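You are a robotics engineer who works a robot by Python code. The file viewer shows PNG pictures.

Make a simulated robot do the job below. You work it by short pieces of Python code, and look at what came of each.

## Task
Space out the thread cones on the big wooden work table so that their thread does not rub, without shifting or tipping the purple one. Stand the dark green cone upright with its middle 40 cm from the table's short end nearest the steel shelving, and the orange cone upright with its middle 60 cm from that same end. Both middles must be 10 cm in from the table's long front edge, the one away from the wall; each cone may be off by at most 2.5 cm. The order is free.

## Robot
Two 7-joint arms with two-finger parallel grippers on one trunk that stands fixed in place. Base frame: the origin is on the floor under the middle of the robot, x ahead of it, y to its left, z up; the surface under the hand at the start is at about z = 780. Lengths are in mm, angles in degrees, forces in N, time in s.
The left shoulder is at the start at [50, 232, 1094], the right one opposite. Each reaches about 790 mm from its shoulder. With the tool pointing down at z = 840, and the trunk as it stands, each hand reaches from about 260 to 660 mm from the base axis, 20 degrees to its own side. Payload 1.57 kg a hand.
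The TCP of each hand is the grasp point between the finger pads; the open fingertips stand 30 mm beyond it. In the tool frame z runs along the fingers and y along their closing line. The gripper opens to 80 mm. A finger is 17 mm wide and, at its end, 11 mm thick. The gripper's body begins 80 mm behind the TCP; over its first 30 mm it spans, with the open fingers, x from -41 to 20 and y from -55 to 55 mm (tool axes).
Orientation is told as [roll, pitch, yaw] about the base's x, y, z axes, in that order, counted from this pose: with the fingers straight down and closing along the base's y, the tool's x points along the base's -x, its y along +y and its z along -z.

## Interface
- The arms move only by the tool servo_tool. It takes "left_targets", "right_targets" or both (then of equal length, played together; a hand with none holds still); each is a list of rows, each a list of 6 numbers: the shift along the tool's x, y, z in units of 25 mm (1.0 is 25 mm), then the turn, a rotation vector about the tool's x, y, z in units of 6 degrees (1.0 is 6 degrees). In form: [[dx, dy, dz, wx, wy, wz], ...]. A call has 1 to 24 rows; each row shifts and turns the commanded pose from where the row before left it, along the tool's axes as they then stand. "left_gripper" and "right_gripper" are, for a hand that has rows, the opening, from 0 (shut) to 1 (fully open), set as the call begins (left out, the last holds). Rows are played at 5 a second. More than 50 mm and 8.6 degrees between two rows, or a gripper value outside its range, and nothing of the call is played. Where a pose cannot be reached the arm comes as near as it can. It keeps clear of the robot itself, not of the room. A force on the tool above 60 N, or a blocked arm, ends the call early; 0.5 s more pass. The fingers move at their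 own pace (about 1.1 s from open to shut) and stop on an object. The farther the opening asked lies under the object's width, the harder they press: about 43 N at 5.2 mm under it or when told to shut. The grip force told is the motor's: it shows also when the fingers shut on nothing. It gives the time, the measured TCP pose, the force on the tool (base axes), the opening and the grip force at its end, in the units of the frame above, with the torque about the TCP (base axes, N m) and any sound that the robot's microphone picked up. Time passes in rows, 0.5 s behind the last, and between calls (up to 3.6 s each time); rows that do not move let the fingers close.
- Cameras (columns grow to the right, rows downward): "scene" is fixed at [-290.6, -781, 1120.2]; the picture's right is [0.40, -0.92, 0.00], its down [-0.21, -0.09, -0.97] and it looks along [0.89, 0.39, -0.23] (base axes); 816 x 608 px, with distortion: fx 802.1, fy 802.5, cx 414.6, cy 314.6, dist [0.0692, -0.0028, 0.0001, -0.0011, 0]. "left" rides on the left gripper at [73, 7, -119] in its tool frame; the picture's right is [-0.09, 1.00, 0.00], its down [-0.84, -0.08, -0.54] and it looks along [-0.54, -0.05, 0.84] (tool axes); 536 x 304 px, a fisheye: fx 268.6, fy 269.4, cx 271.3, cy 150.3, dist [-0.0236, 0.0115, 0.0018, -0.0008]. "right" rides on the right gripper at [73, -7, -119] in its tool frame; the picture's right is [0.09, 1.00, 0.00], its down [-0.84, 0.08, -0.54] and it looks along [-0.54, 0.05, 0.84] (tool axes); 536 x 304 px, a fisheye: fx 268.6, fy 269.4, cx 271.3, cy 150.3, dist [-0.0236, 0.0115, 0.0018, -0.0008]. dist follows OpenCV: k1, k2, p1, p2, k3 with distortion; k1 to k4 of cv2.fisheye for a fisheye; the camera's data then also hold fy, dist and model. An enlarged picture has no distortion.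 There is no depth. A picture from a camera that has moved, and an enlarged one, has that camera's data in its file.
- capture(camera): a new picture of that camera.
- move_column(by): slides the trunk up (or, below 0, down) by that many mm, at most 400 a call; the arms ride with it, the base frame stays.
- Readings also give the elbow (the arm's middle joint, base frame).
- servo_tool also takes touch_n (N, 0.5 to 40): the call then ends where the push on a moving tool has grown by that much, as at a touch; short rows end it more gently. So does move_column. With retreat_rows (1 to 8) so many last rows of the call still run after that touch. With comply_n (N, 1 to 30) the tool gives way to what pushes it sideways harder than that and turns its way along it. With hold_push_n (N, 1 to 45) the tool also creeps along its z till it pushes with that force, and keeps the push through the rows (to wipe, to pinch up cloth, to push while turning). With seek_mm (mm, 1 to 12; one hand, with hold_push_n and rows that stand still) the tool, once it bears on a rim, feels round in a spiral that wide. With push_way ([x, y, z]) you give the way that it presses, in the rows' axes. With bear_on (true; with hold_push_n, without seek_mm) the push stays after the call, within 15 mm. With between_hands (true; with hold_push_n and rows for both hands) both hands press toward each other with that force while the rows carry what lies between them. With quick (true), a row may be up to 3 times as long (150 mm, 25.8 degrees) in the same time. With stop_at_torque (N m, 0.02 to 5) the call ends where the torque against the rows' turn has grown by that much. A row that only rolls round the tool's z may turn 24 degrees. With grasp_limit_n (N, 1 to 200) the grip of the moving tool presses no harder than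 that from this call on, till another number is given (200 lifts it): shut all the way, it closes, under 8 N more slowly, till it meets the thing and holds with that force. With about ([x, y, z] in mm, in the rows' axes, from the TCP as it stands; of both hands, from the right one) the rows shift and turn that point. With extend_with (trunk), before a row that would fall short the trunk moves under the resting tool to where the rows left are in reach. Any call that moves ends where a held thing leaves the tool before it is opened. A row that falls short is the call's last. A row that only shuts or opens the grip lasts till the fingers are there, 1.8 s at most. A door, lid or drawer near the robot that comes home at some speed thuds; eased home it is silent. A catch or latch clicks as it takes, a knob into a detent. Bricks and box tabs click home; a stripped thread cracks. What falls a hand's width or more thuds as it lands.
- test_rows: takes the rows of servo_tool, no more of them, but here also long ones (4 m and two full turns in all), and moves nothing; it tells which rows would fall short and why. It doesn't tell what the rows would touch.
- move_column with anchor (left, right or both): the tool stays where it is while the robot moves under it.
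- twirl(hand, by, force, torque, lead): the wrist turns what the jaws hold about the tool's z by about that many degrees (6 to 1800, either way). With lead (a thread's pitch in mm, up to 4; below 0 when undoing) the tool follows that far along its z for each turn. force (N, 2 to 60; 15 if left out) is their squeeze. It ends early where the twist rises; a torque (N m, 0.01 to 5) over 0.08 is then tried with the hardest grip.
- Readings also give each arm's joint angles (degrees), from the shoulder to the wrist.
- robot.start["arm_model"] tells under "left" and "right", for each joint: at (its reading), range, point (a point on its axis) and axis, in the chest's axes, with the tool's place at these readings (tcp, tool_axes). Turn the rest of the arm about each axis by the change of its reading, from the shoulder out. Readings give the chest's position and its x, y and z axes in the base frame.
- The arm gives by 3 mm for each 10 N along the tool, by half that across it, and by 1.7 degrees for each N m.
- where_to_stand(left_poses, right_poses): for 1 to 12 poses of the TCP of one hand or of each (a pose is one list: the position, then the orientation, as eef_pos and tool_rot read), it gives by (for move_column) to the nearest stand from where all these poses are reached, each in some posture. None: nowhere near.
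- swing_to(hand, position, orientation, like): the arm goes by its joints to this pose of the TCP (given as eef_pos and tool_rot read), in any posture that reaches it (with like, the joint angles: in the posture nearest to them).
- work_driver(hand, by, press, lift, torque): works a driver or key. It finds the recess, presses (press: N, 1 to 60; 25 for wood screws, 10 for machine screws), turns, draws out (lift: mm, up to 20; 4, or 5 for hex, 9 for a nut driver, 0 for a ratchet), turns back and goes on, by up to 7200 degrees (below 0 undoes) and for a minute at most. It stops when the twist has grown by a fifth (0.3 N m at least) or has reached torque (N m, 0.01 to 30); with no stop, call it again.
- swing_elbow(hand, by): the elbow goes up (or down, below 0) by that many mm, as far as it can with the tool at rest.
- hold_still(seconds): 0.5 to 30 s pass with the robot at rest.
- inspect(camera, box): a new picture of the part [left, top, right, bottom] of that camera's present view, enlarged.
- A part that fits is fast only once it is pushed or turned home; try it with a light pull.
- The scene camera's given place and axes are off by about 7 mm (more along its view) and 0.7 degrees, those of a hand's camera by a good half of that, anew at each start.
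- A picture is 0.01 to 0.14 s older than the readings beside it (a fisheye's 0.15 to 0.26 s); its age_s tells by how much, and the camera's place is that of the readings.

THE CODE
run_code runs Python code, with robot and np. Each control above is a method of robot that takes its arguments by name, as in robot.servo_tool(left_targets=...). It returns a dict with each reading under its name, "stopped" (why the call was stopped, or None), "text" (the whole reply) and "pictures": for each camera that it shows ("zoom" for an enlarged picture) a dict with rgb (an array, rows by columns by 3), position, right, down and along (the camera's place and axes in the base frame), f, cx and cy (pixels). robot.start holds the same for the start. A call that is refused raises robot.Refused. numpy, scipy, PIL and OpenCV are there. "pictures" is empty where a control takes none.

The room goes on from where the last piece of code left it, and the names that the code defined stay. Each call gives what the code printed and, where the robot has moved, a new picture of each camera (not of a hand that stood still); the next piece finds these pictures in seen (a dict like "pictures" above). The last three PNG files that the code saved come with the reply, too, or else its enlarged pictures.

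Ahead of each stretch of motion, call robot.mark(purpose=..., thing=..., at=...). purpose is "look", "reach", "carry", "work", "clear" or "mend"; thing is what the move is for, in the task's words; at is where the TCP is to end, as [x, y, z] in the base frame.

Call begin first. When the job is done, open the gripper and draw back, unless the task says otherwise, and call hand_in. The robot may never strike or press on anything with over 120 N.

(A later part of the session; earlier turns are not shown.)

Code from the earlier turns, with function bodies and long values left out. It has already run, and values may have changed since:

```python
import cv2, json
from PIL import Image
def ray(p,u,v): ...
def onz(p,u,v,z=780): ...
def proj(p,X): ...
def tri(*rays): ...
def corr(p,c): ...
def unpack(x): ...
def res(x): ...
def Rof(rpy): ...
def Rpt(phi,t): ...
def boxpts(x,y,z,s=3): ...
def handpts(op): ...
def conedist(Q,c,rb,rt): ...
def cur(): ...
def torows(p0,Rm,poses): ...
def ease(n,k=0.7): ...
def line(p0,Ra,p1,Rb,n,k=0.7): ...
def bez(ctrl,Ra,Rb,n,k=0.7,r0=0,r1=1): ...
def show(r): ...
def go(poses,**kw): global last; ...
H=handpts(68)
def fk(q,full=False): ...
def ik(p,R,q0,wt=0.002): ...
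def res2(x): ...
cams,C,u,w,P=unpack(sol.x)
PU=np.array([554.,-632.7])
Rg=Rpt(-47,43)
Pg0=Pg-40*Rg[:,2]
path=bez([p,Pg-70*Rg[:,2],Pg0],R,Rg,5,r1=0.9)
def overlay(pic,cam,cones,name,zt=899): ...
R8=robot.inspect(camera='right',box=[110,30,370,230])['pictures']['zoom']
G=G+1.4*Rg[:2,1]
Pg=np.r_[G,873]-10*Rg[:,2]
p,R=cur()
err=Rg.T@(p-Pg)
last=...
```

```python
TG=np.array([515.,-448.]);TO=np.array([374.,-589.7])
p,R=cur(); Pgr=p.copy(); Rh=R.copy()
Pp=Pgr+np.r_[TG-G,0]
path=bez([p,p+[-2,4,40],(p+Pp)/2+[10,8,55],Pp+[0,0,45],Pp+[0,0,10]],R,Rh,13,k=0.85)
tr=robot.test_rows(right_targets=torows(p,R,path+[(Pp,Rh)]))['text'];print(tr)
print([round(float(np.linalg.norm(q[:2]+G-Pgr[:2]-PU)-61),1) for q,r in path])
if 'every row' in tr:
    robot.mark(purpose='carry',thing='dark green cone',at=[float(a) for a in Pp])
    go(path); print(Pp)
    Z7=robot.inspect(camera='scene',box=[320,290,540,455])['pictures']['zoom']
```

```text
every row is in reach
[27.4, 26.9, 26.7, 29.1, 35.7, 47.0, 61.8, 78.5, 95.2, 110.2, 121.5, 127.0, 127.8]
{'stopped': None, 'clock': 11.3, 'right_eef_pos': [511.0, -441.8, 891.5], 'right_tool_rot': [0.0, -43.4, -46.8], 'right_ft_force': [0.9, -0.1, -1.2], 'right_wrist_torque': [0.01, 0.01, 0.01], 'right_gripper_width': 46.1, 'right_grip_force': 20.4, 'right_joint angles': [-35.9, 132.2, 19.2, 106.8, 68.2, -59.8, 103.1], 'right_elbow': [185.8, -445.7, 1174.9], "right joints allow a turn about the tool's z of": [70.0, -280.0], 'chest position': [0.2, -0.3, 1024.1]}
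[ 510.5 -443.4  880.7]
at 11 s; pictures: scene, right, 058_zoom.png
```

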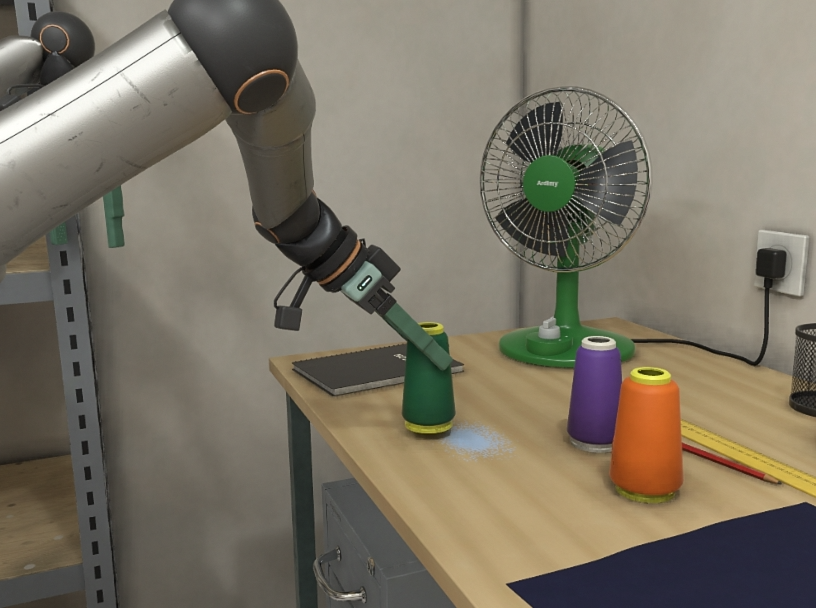

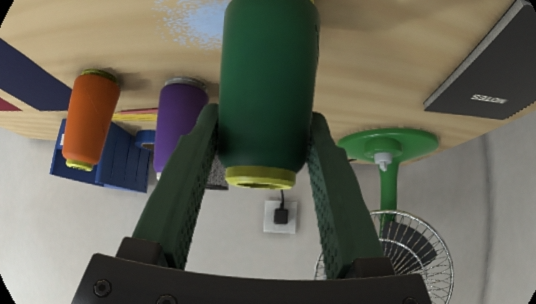

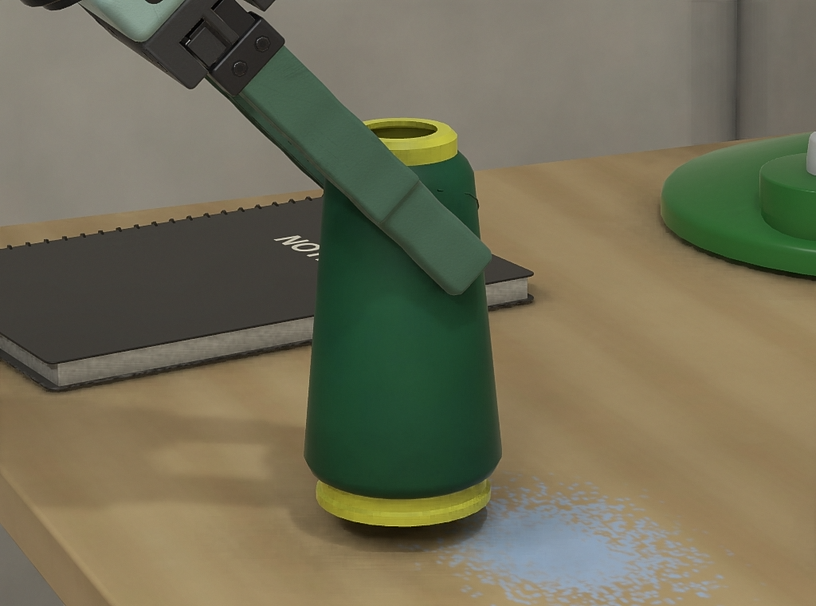

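```python
p,R=cur()
go(line(p,R,Pp+[0,0,-1.5],Rh,5,k=0.5),touch_n=3)
Z7=robot.inspect(camera='scene',box=[320,290,540,455])['pictures']['zoom']
# plan the way on to orange
O=np.array([453.5,-698.6])
Ro=Rpt(-52,38); Po=np.r_[O,869]-7*Ro[:,2]; Po0=Po-55*Ro[:,2]
p,R=cur(); H80=handpts(80)
path=bez([p,p-75*R[:,2],p-110*R[:,2]+[-40,-20,10],Po0-70*Ro[:,2]+[-20,30,-15],Po0],R,Ro,16,k=0.8,r0=0.2,r1=0.95)
print(robot.test_rows(right_targets=torows(p,R,path+line(Po0,Ro,Po,Ro,4)))['text'])
for q,r in path+[(Po,Ro)]:
    Q=H80@r.T+q; print(q,'g %.1f p %.1f o %.1f'%(conedist(Q,TG,30.1,22.9),conedist(Q,PU,30.5,23.3),conedist(Q,O,33.5,25.5)))
```

```text
{'stopped': "stopped in row 5 (right hand): the force on the tool changed by as much as was asked; the commanded pose now lies on the row's line, as far along as the tool got", 'clock': 13.1, 'right_eef_pos': [510.6, -442.6, 881.4], 'right_tool_rot': [0.2, -43.5, -47.0], 'right_ft_force': [0.2, 0.2, -0.3], 'right_wrist_torque': [-0.02, -0.05, -0.01], 'right_gripper_width': 46.1, 'right_grip_force': 20.3, 'right_joint angles': [-37.3, 132.1, 19.0, 107.0, 66.6, -59.1, 104.6], 'right_elbow': [187.2, -447.2, 1175.7], "right joints allow a turn about the tool's z of": [70.0, -280.0], 'chest position': [0.1, -0.2, 1024.1]}
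stopped in row 5 (right hand): the force on the tool changed by as much as was asked; the commanded pose now lies on the row's line, as far along as the tool got
every row is in reach
[ 507.1 -439.1  886.7] g 14.6 p 129.1 o 180.5
[ 500.2 -433.5  895.9] g 15.2 p 137.8 o 185.8
[ 489.5 -428.   908.6] g 14.0 p 148.7 o 191.3
[ 474.2 -426.8  923.5] g 13.6 p 159.1 o 193.2
[ 456.2 -435.8  937.3] g 18.0 p 165.2 o 187.2
[ 440.2 -455.4  946.3] g 22.6 p 164.2 o 172.6
[ 428.  -480.8  950.8] g 31.6 p 158.5 o 153.1
[ 419.3 -508.8  952. ] g 48.9 p 142.8 o 131.7
[ 413.6 -537.7  950.8] g 71.0 p 123.8 o 110.2
[ 410.7 -565.9  947.8] g 93.4 p 104.6 o 90.1
[ 410.4 -592.6  943.4] g 111.3 p 88.0 o 70.3
[ 412.3 -616.6  938. ] g 128.4 p 75.0 o 53.0
[ 416.2 -636.8  932. ] g 142.1 p 65.7 o 39.7
[ 421.3 -652.5  926.1] g 151.5 p 58.7 o 30.9
[ 426.4 -663.1  921. ] g 154.6 p 53.9 o 25.0
[ 430.  -668.5  917.9] g 155.6 p 51.3 o 21.2
[ 450.8 -695.2  874.5] g 153.9 p 40.8 o 11.5
at 13 s; pictures: scene, right, 061_zoom.png
```

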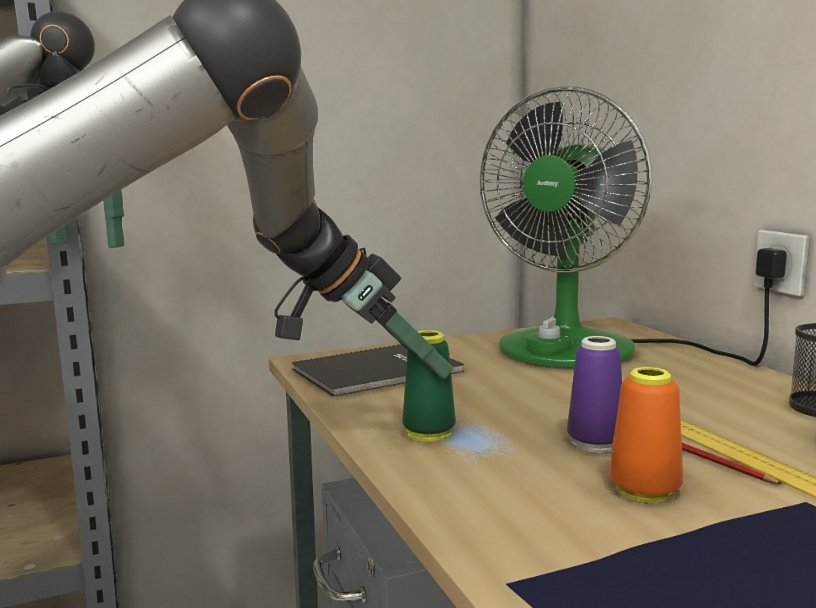

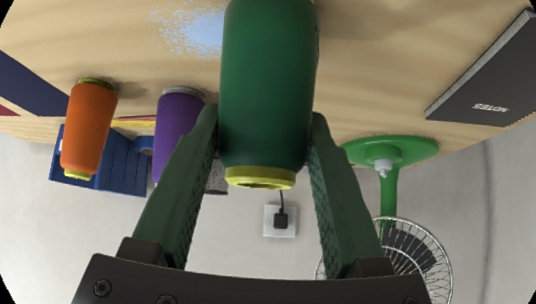

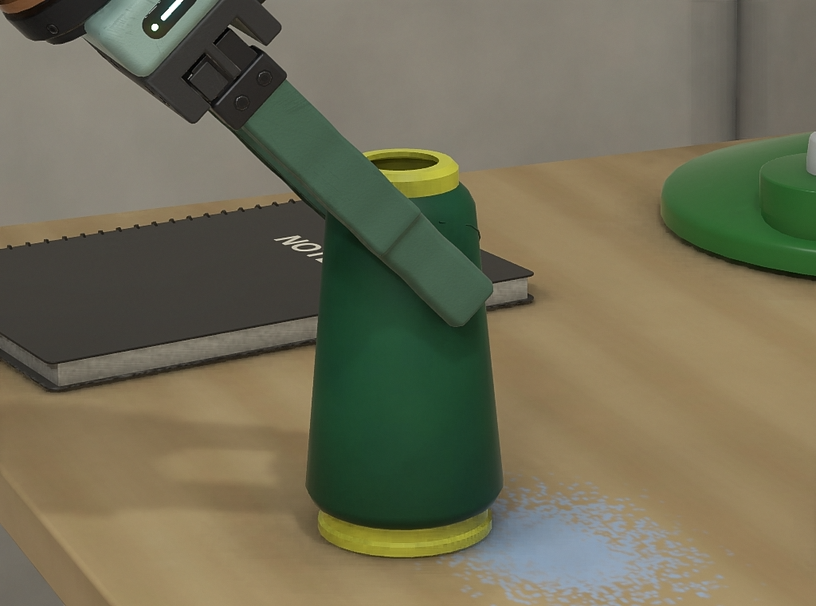

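```python
p,R=cur(); Pb=p-65*R[:,2]
robot.mark(purpose='clear',thing='dark green cone',at=[float(a) for a in Pb])
go([(p,R)]*4+line(p,R,Pb,R,4),right_gripper=1.0)
p,R=cur()
path=bez([p,p+[-40,-30,22],Po0-60*Ro[:,2]+[0,25,-15],Po0],R,Ro,12,k=0.8,r0=0.1,r1=0.95)
cl=[min(conedist(H80@r.T+q,c,33,25) for c in (TG,PU,O)) for q,r in path];print(np.array(cl))
tr=robot.test_rows(right_targets=torows(p,R,path+line(Po0,Ro,Po,Ro,4)))['text'];print(tr)
if last['stopped'] is None and last['right_gripper_width']>75 and min(cl)>12 and 'every row' in tr:
    robot.mark(purpose='reach',thing='orange cone',at=[float(a) for a in Po])
    go(path);print(Po0)
    R9=robot.inspect(camera='right',box=[160,10,420,210])['pictures']['zoom']
    overlay(R9,'r',[O,PU],'r9.png')
```

```text
{'stopped': None, 'clock': 15.5, 'right_eef_pos': [480.0, -411.2, 927.7], 'right_tool_rot': [0.2, -43.5, -47.0], 'right_ft_force': [0.2, 0.2, 0.1], 'right_wrist_torque': [0.01, -0.03, -0.04], 'right_gripper_width': 80.1, 'right_grip_force': 0.1, 'right_joint angles': [-27.2, 132.4, 20.1, 115.5, 72.3, -66.5, 104.1], 'right_elbow': [158.9, -441.6, 1199.3], "right joints allow a turn about the tool's z of": [70.0, -280.0], 'chest position': [0.0, -0.2, 1024.1]}
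[25.7 18.3 12.7 13.9 30.4 57.6 78.7 57.5 39.6 28.9 24.8 21.6]
every row is in reach
{'stopped': None, 'clock': 18.3, 'right_eef_pos': [428.2, -668.2, 918.2], 'right_tool_rot': [-0.2, -38.0, -52.0], 'right_ft_force': [-0.2, 0.1, -0.1], 'right_wrist_torque': [0.07, 0.0, -0.01], 'right_gripper_width': 80.1, 'right_grip_force': 0.1, 'right_joint angles': [0.3, 106.0, -6.9, 85.3, 76.1, -60.4, 55.0], 'right_elbow': [70.4, -516.9, 1100.6], "right joints allow a turn about the tool's z of": [210.0, -230.0], 'chest position': [0.1, -0.2, 1023.8]}
[ 430.  -668.5  917.9]
at 18 s; pictures: scene, right, r9.png
```

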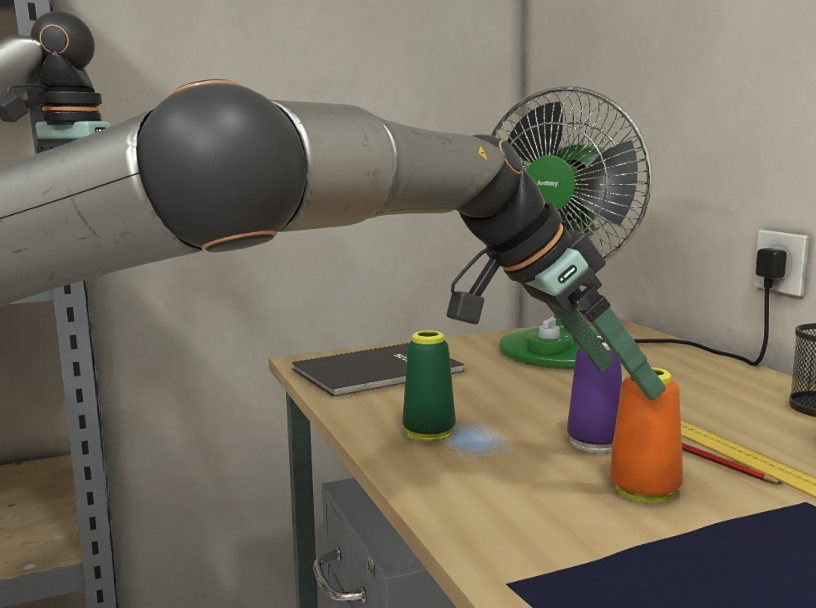

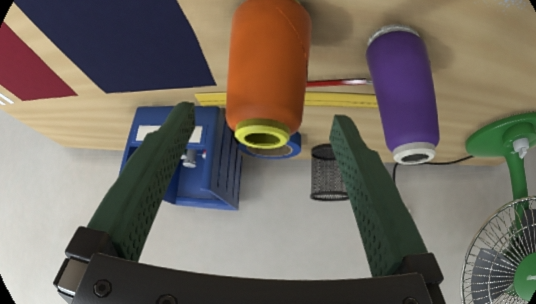

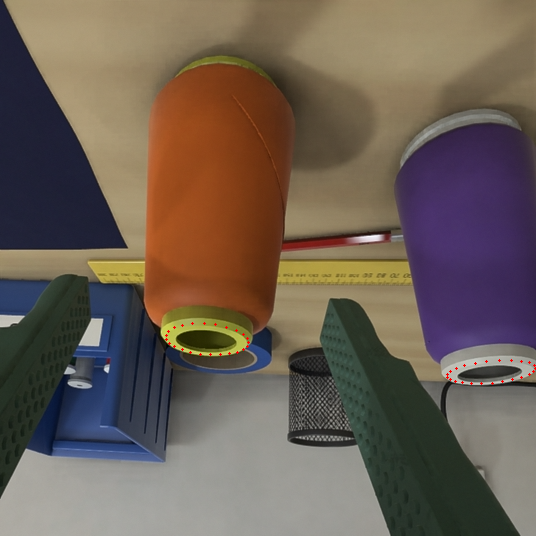

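```python
p,R=cur()
go(line(p,R,Po,Ro,4)); print(Po)
p,R=cur(); err=Ro.T@(p-Po); print(err)
if last['stopped'] is None and abs(err[1])<3 and np.linalg.norm(err)<6:
    last=robot.servo_tool(right_targets=[[0]*6],right_gripper=0,grasp_limit_n=24); show(last)
Z6=robot.inspect(camera='scene',box=[490,300,730,520])['pictures']['zoom']
```

```text
{'stopped': None, 'clock': 19.5, 'right_eef_pos': [452.9, -695.5, 875.1], 'right_tool_rot': [-0.2, -38.0, -52.0], 'right_ft_force': [-0.1, 0.1, -0.7], 'right_wrist_torque': [0.02, 0.02, 0.0], 'right_gripper_width': 80.1, 'right_grip_force': 0.0, 'right_joint angles': [-24.7, 107.2, 7.2, 74.6, 80.0, -50.3, 53.3], 'right_elbow': [104.6, -512.7, 1097.1], "right joints allow a turn about the tool's z of": [120.0, -220.0], 'chest position': [0.1, -0.2, 1023.8]}
[ 450.8 -695.2  874.5]
[-1.5  1.4  0.5]
{'stopped': None, 'clock': 21.1, 'right_eef_pos': [451.8, -695.6, 875.1], 'right_tool_rot': [-0.2, -38.0, -52.0], 'right_ft_force': [0.2, 0.5, 0.2], 'right_mean force': [0.0, -0.06, 0.04], 'right_wrist_torque': [0.02, -0.02, 0.04], 'right_gripper_width': 51.1, 'right_grip_force': 21.1, 'right_joint angles': [-24.2, 107.0, 7.0, 74.7, 79.8, -50.5, 53.2], 'right_elbow': [102.9, -513.0, 1097.9], "right joints allow a turn about the tool's z of": [120.0, -220.0], 'chest position': [0.1, -0.2, 1023.8]}
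at 21 s; pictures: scene, right, 071_zoom.png
```

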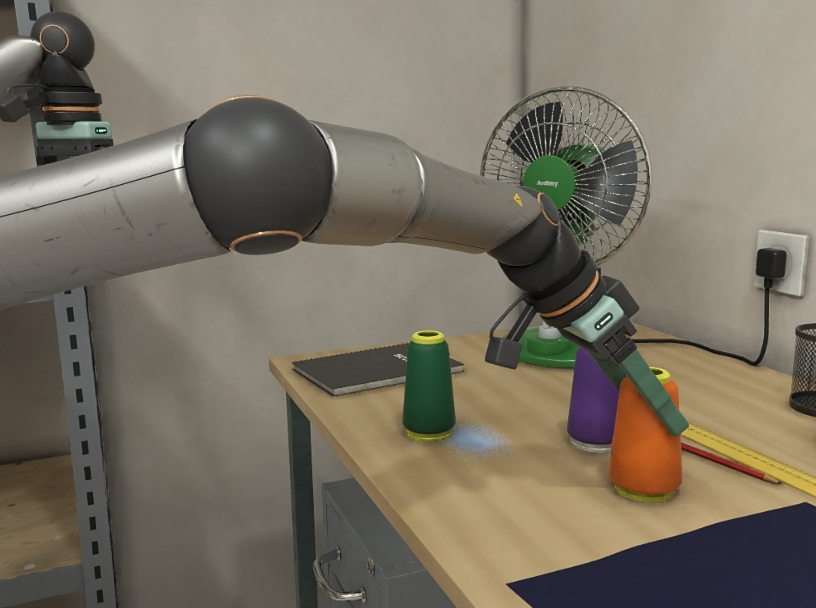

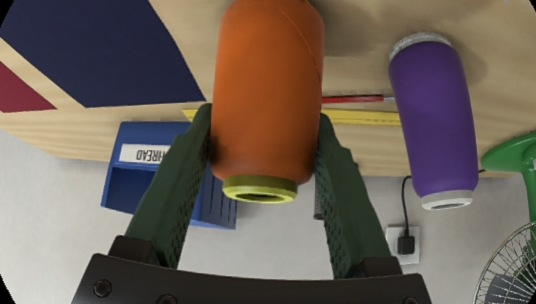

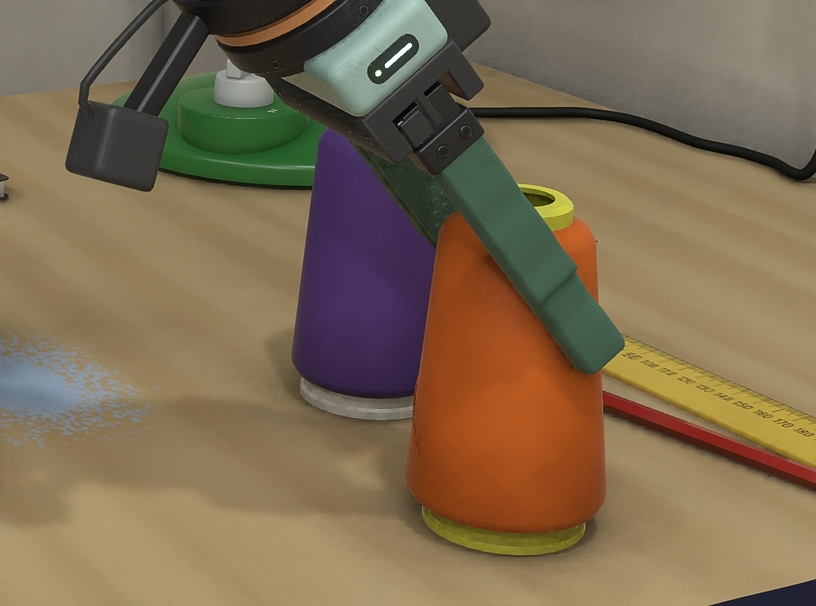

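```python
p,R=cur(); Por=p.copy(); Rh=R.copy(); Oc=O+[1,0.5]
Pp=Por+np.r_[TO-Oc,0]
path=bez([p,p+[-2,3,40],(p+Pp)/2+[0,0,45],Pp+[0,0,42],Pp+[0,0,10]],R,Rh,11,k=0.85)
tr=robot.test_rows(right_targets=torows(p,R,path+[(Pp,Rh)]))['text'];print(tr)
print(np.array([min(conedist(H80@r.T+q,c,33,25) for c in (TG,PU)) for q,r in path]))
if 'every row' in tr:
    robot.mark(purpose='carry',thing='orange cone',at=[float(a) for a in Pp])
    go(path); print(Pp)
    Z8=robot.inspect(camera='scene',box=[380,320,660,530])['pictures']['zoom']
```

```text
every row is in reach
[ 39.   41.2  42.7  46.4  55.1  67.9  82.6  96.7 107.4 111.9 112.1]
{'stopped': None, 'clock': 23.7, 'right_eef_pos': [370.9, -587.4, 883.4], 'right_tool_rot': [-0.1, -37.5, -52.1], 'right_ft_force': [-0.7, 0.5, -1.9], 'right_wrist_torque': [0.01, -0.02, 0.0], 'right_gripper_width': 51.1, 'right_grip_force': 20.7, 'right_joint angles': [23.6, 114.7, -36.4, 113.2, 68.7, -57.6, 77.1], 'right_elbow': [20.1, -505.6, 1133.0], "right joints allow a turn about the tool's z of": [100.0, -260.0], 'chest position': [0.1, -0.3, 1023.8]}
[ 371.3 -587.2  875.1]
at 24 s; pictures: scene, right, 075_zoom.png
```

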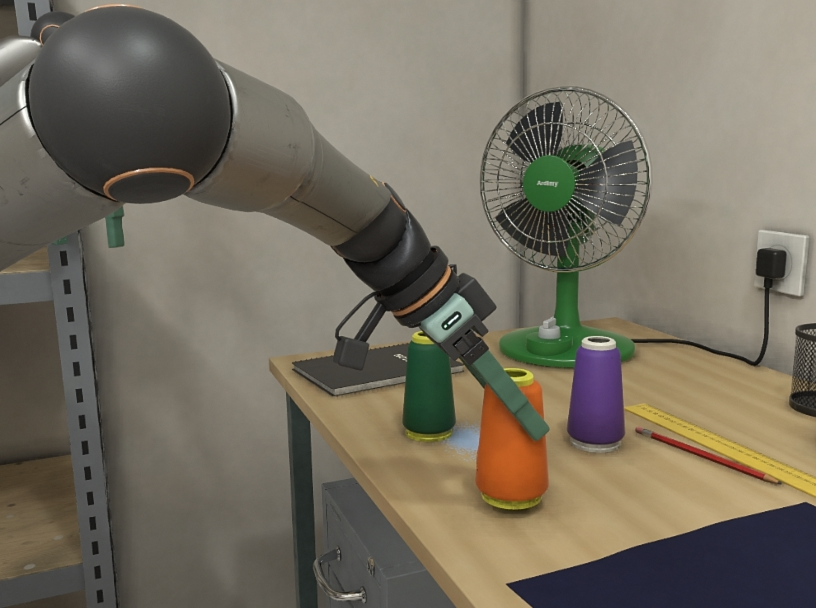

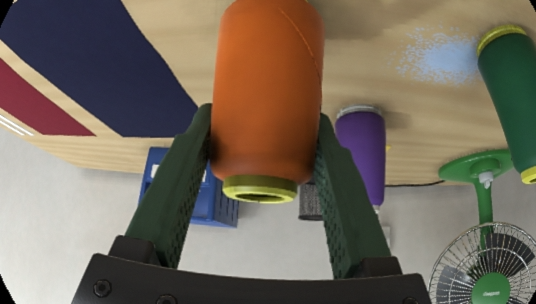

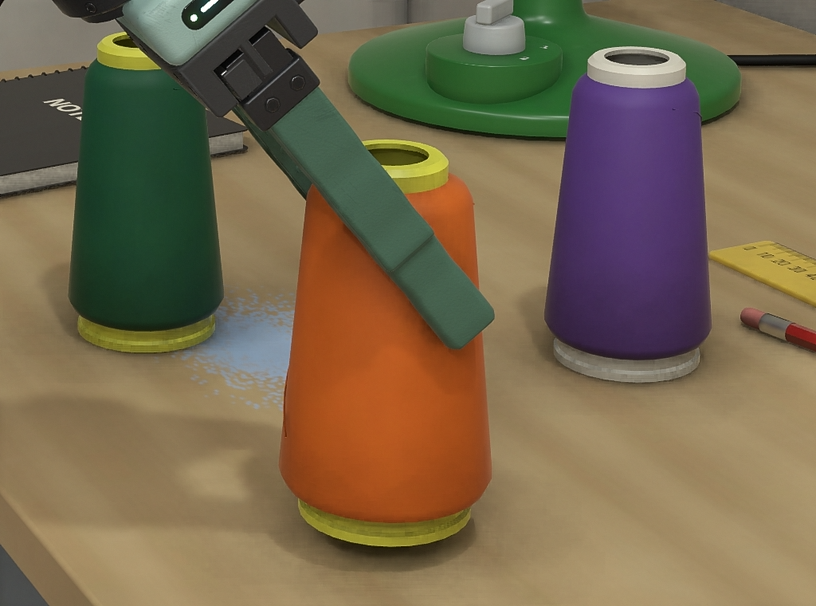

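```python
p,R=cur()
go(line(p,R,Pp+[0,0,-1.5],Rh,4,k=0.5),touch_n=3)
p,R=cur()
if abs(p[2]-Pp[2])<1.8:
    Pb=p-85*R[:,2]+[0,0,60]
    path=[(p,R)]*4+bez([p,p-60*R[:,2],Pb],R,R,7)
    tr=robot.test_rows(right_targets=torows(p,R,path))['text'];print(tr)
    if 'every row' in tr:
        robot.mark(purpose='clear',thing='orange cone',at=[float(a) for a in Pb])
        go(path,right_gripper=1.0)
Z8=robot.inspect(camera='scene',box=[380,320,660,530])['pictures']['zoom']
Z9=robot.inspect(camera='scene',box=[490,300,730,520])['pictures']['zoom']
```

```text
{'stopped': None, 'clock': 24.9, 'right_eef_pos': [370.8, -586.3, 875.3], 'right_tool_rot': [-0.2, -38.0, -52.0], 'right_ft_force': [-0.5, -0.3, -1.2], 'right_wrist_torque': [0.02, 0.0, 0.0], 'right_gripper_width': 51.1, 'right_grip_force': 20.6, 'right_joint angles': [23.2, 114.0, -37.6, 113.8, 66.2, -56.9, 79.1], 'right_elbow': [22.7, -505.3, 1129.6], "right joints allow a turn about the tool's z of": [100.0, -270.0], 'chest position': [0.2, -0.3, 1023.8]}
every row is in reach
{'stopped': None, 'clock': 28.0, 'right_eef_pos': [339.7, -544.4, 1001.6], 'right_tool_rot': [-0.2, -38.2, -52.0], 'right_ft_force': [0.3, 0.3, 0.0], 'right_wrist_torque': [-0.01, -0.01, 0.01], 'right_gripper_width': 80.0, 'right_grip_force': 0.2, 'right_joint angles': [30.9, 128.0, -25.0, 118.9, 87.8, -67.9, 69.8], 'right_elbow': [-25.9, -469.6, 1183.1], "right joints allow a turn about the tool's z of": [100.0, -240.0], 'chest position': [0.1, -0.2, 1023.9]}
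at 28 s; pictures: scene, right, 080_zoom.png, 081_zoom.png
```

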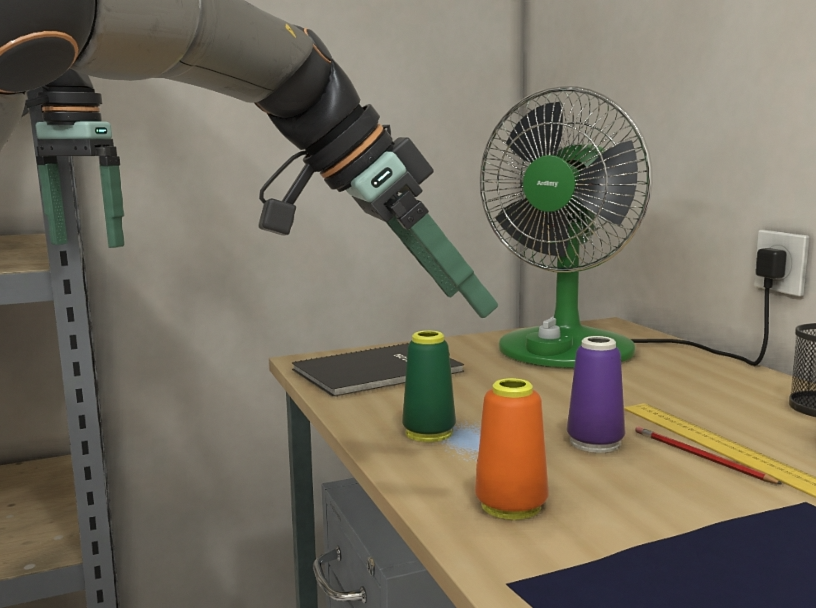

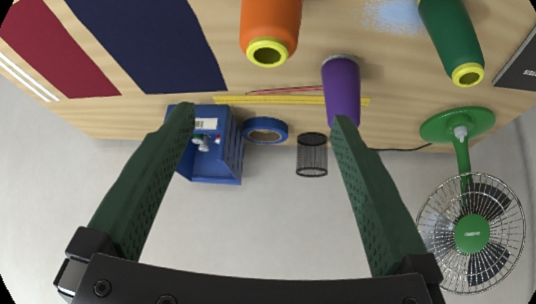

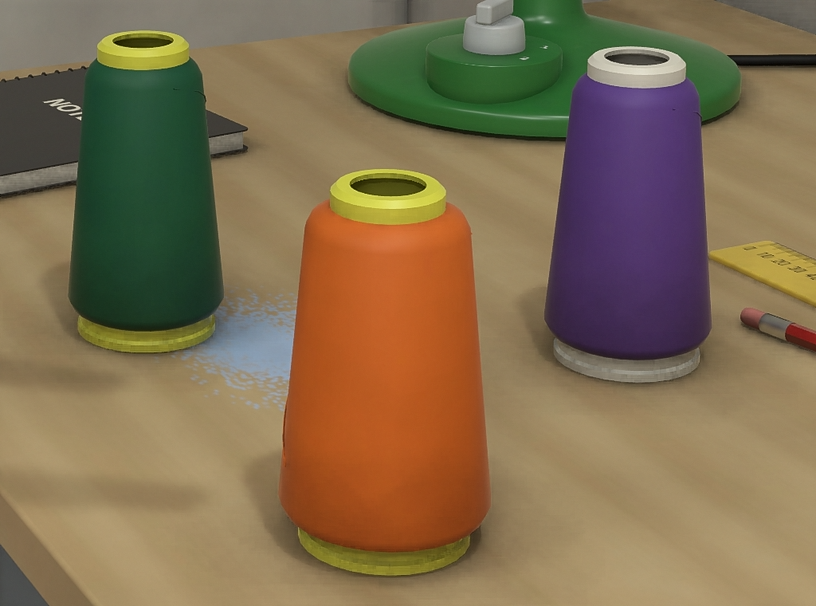

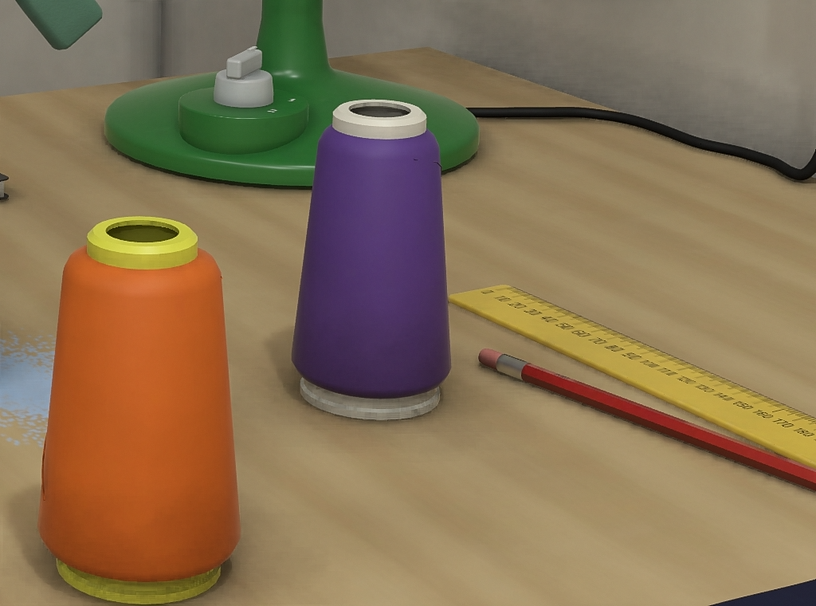

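```python
RF=seen['right']
for n,a,b in (('green',(143,41),(468,76)),('orange',(388,184),(266,56))):
    X,e=tri(ray(corr(Z8,cams['s']),*a),ray(corr(RF,cams['r']),*b))
    print(n,X,e,'from end %.1f, from front %.1f'%((X-C)@u,(X-C)@w))
```

```text
green [ 511.7 -450.6  898.4] [1.5512704115068334, 1.551270411506813] from end 406.2, from front 99.2
orange [ 372.2 -590.3  899. ] [0.4603704672921846, 0.4603704672923129] from end 603.6, from front 99.1
at 28 s; pictures: none, as the robot has not moved
```

Request:
hand_in()

```text
Handed in.
```

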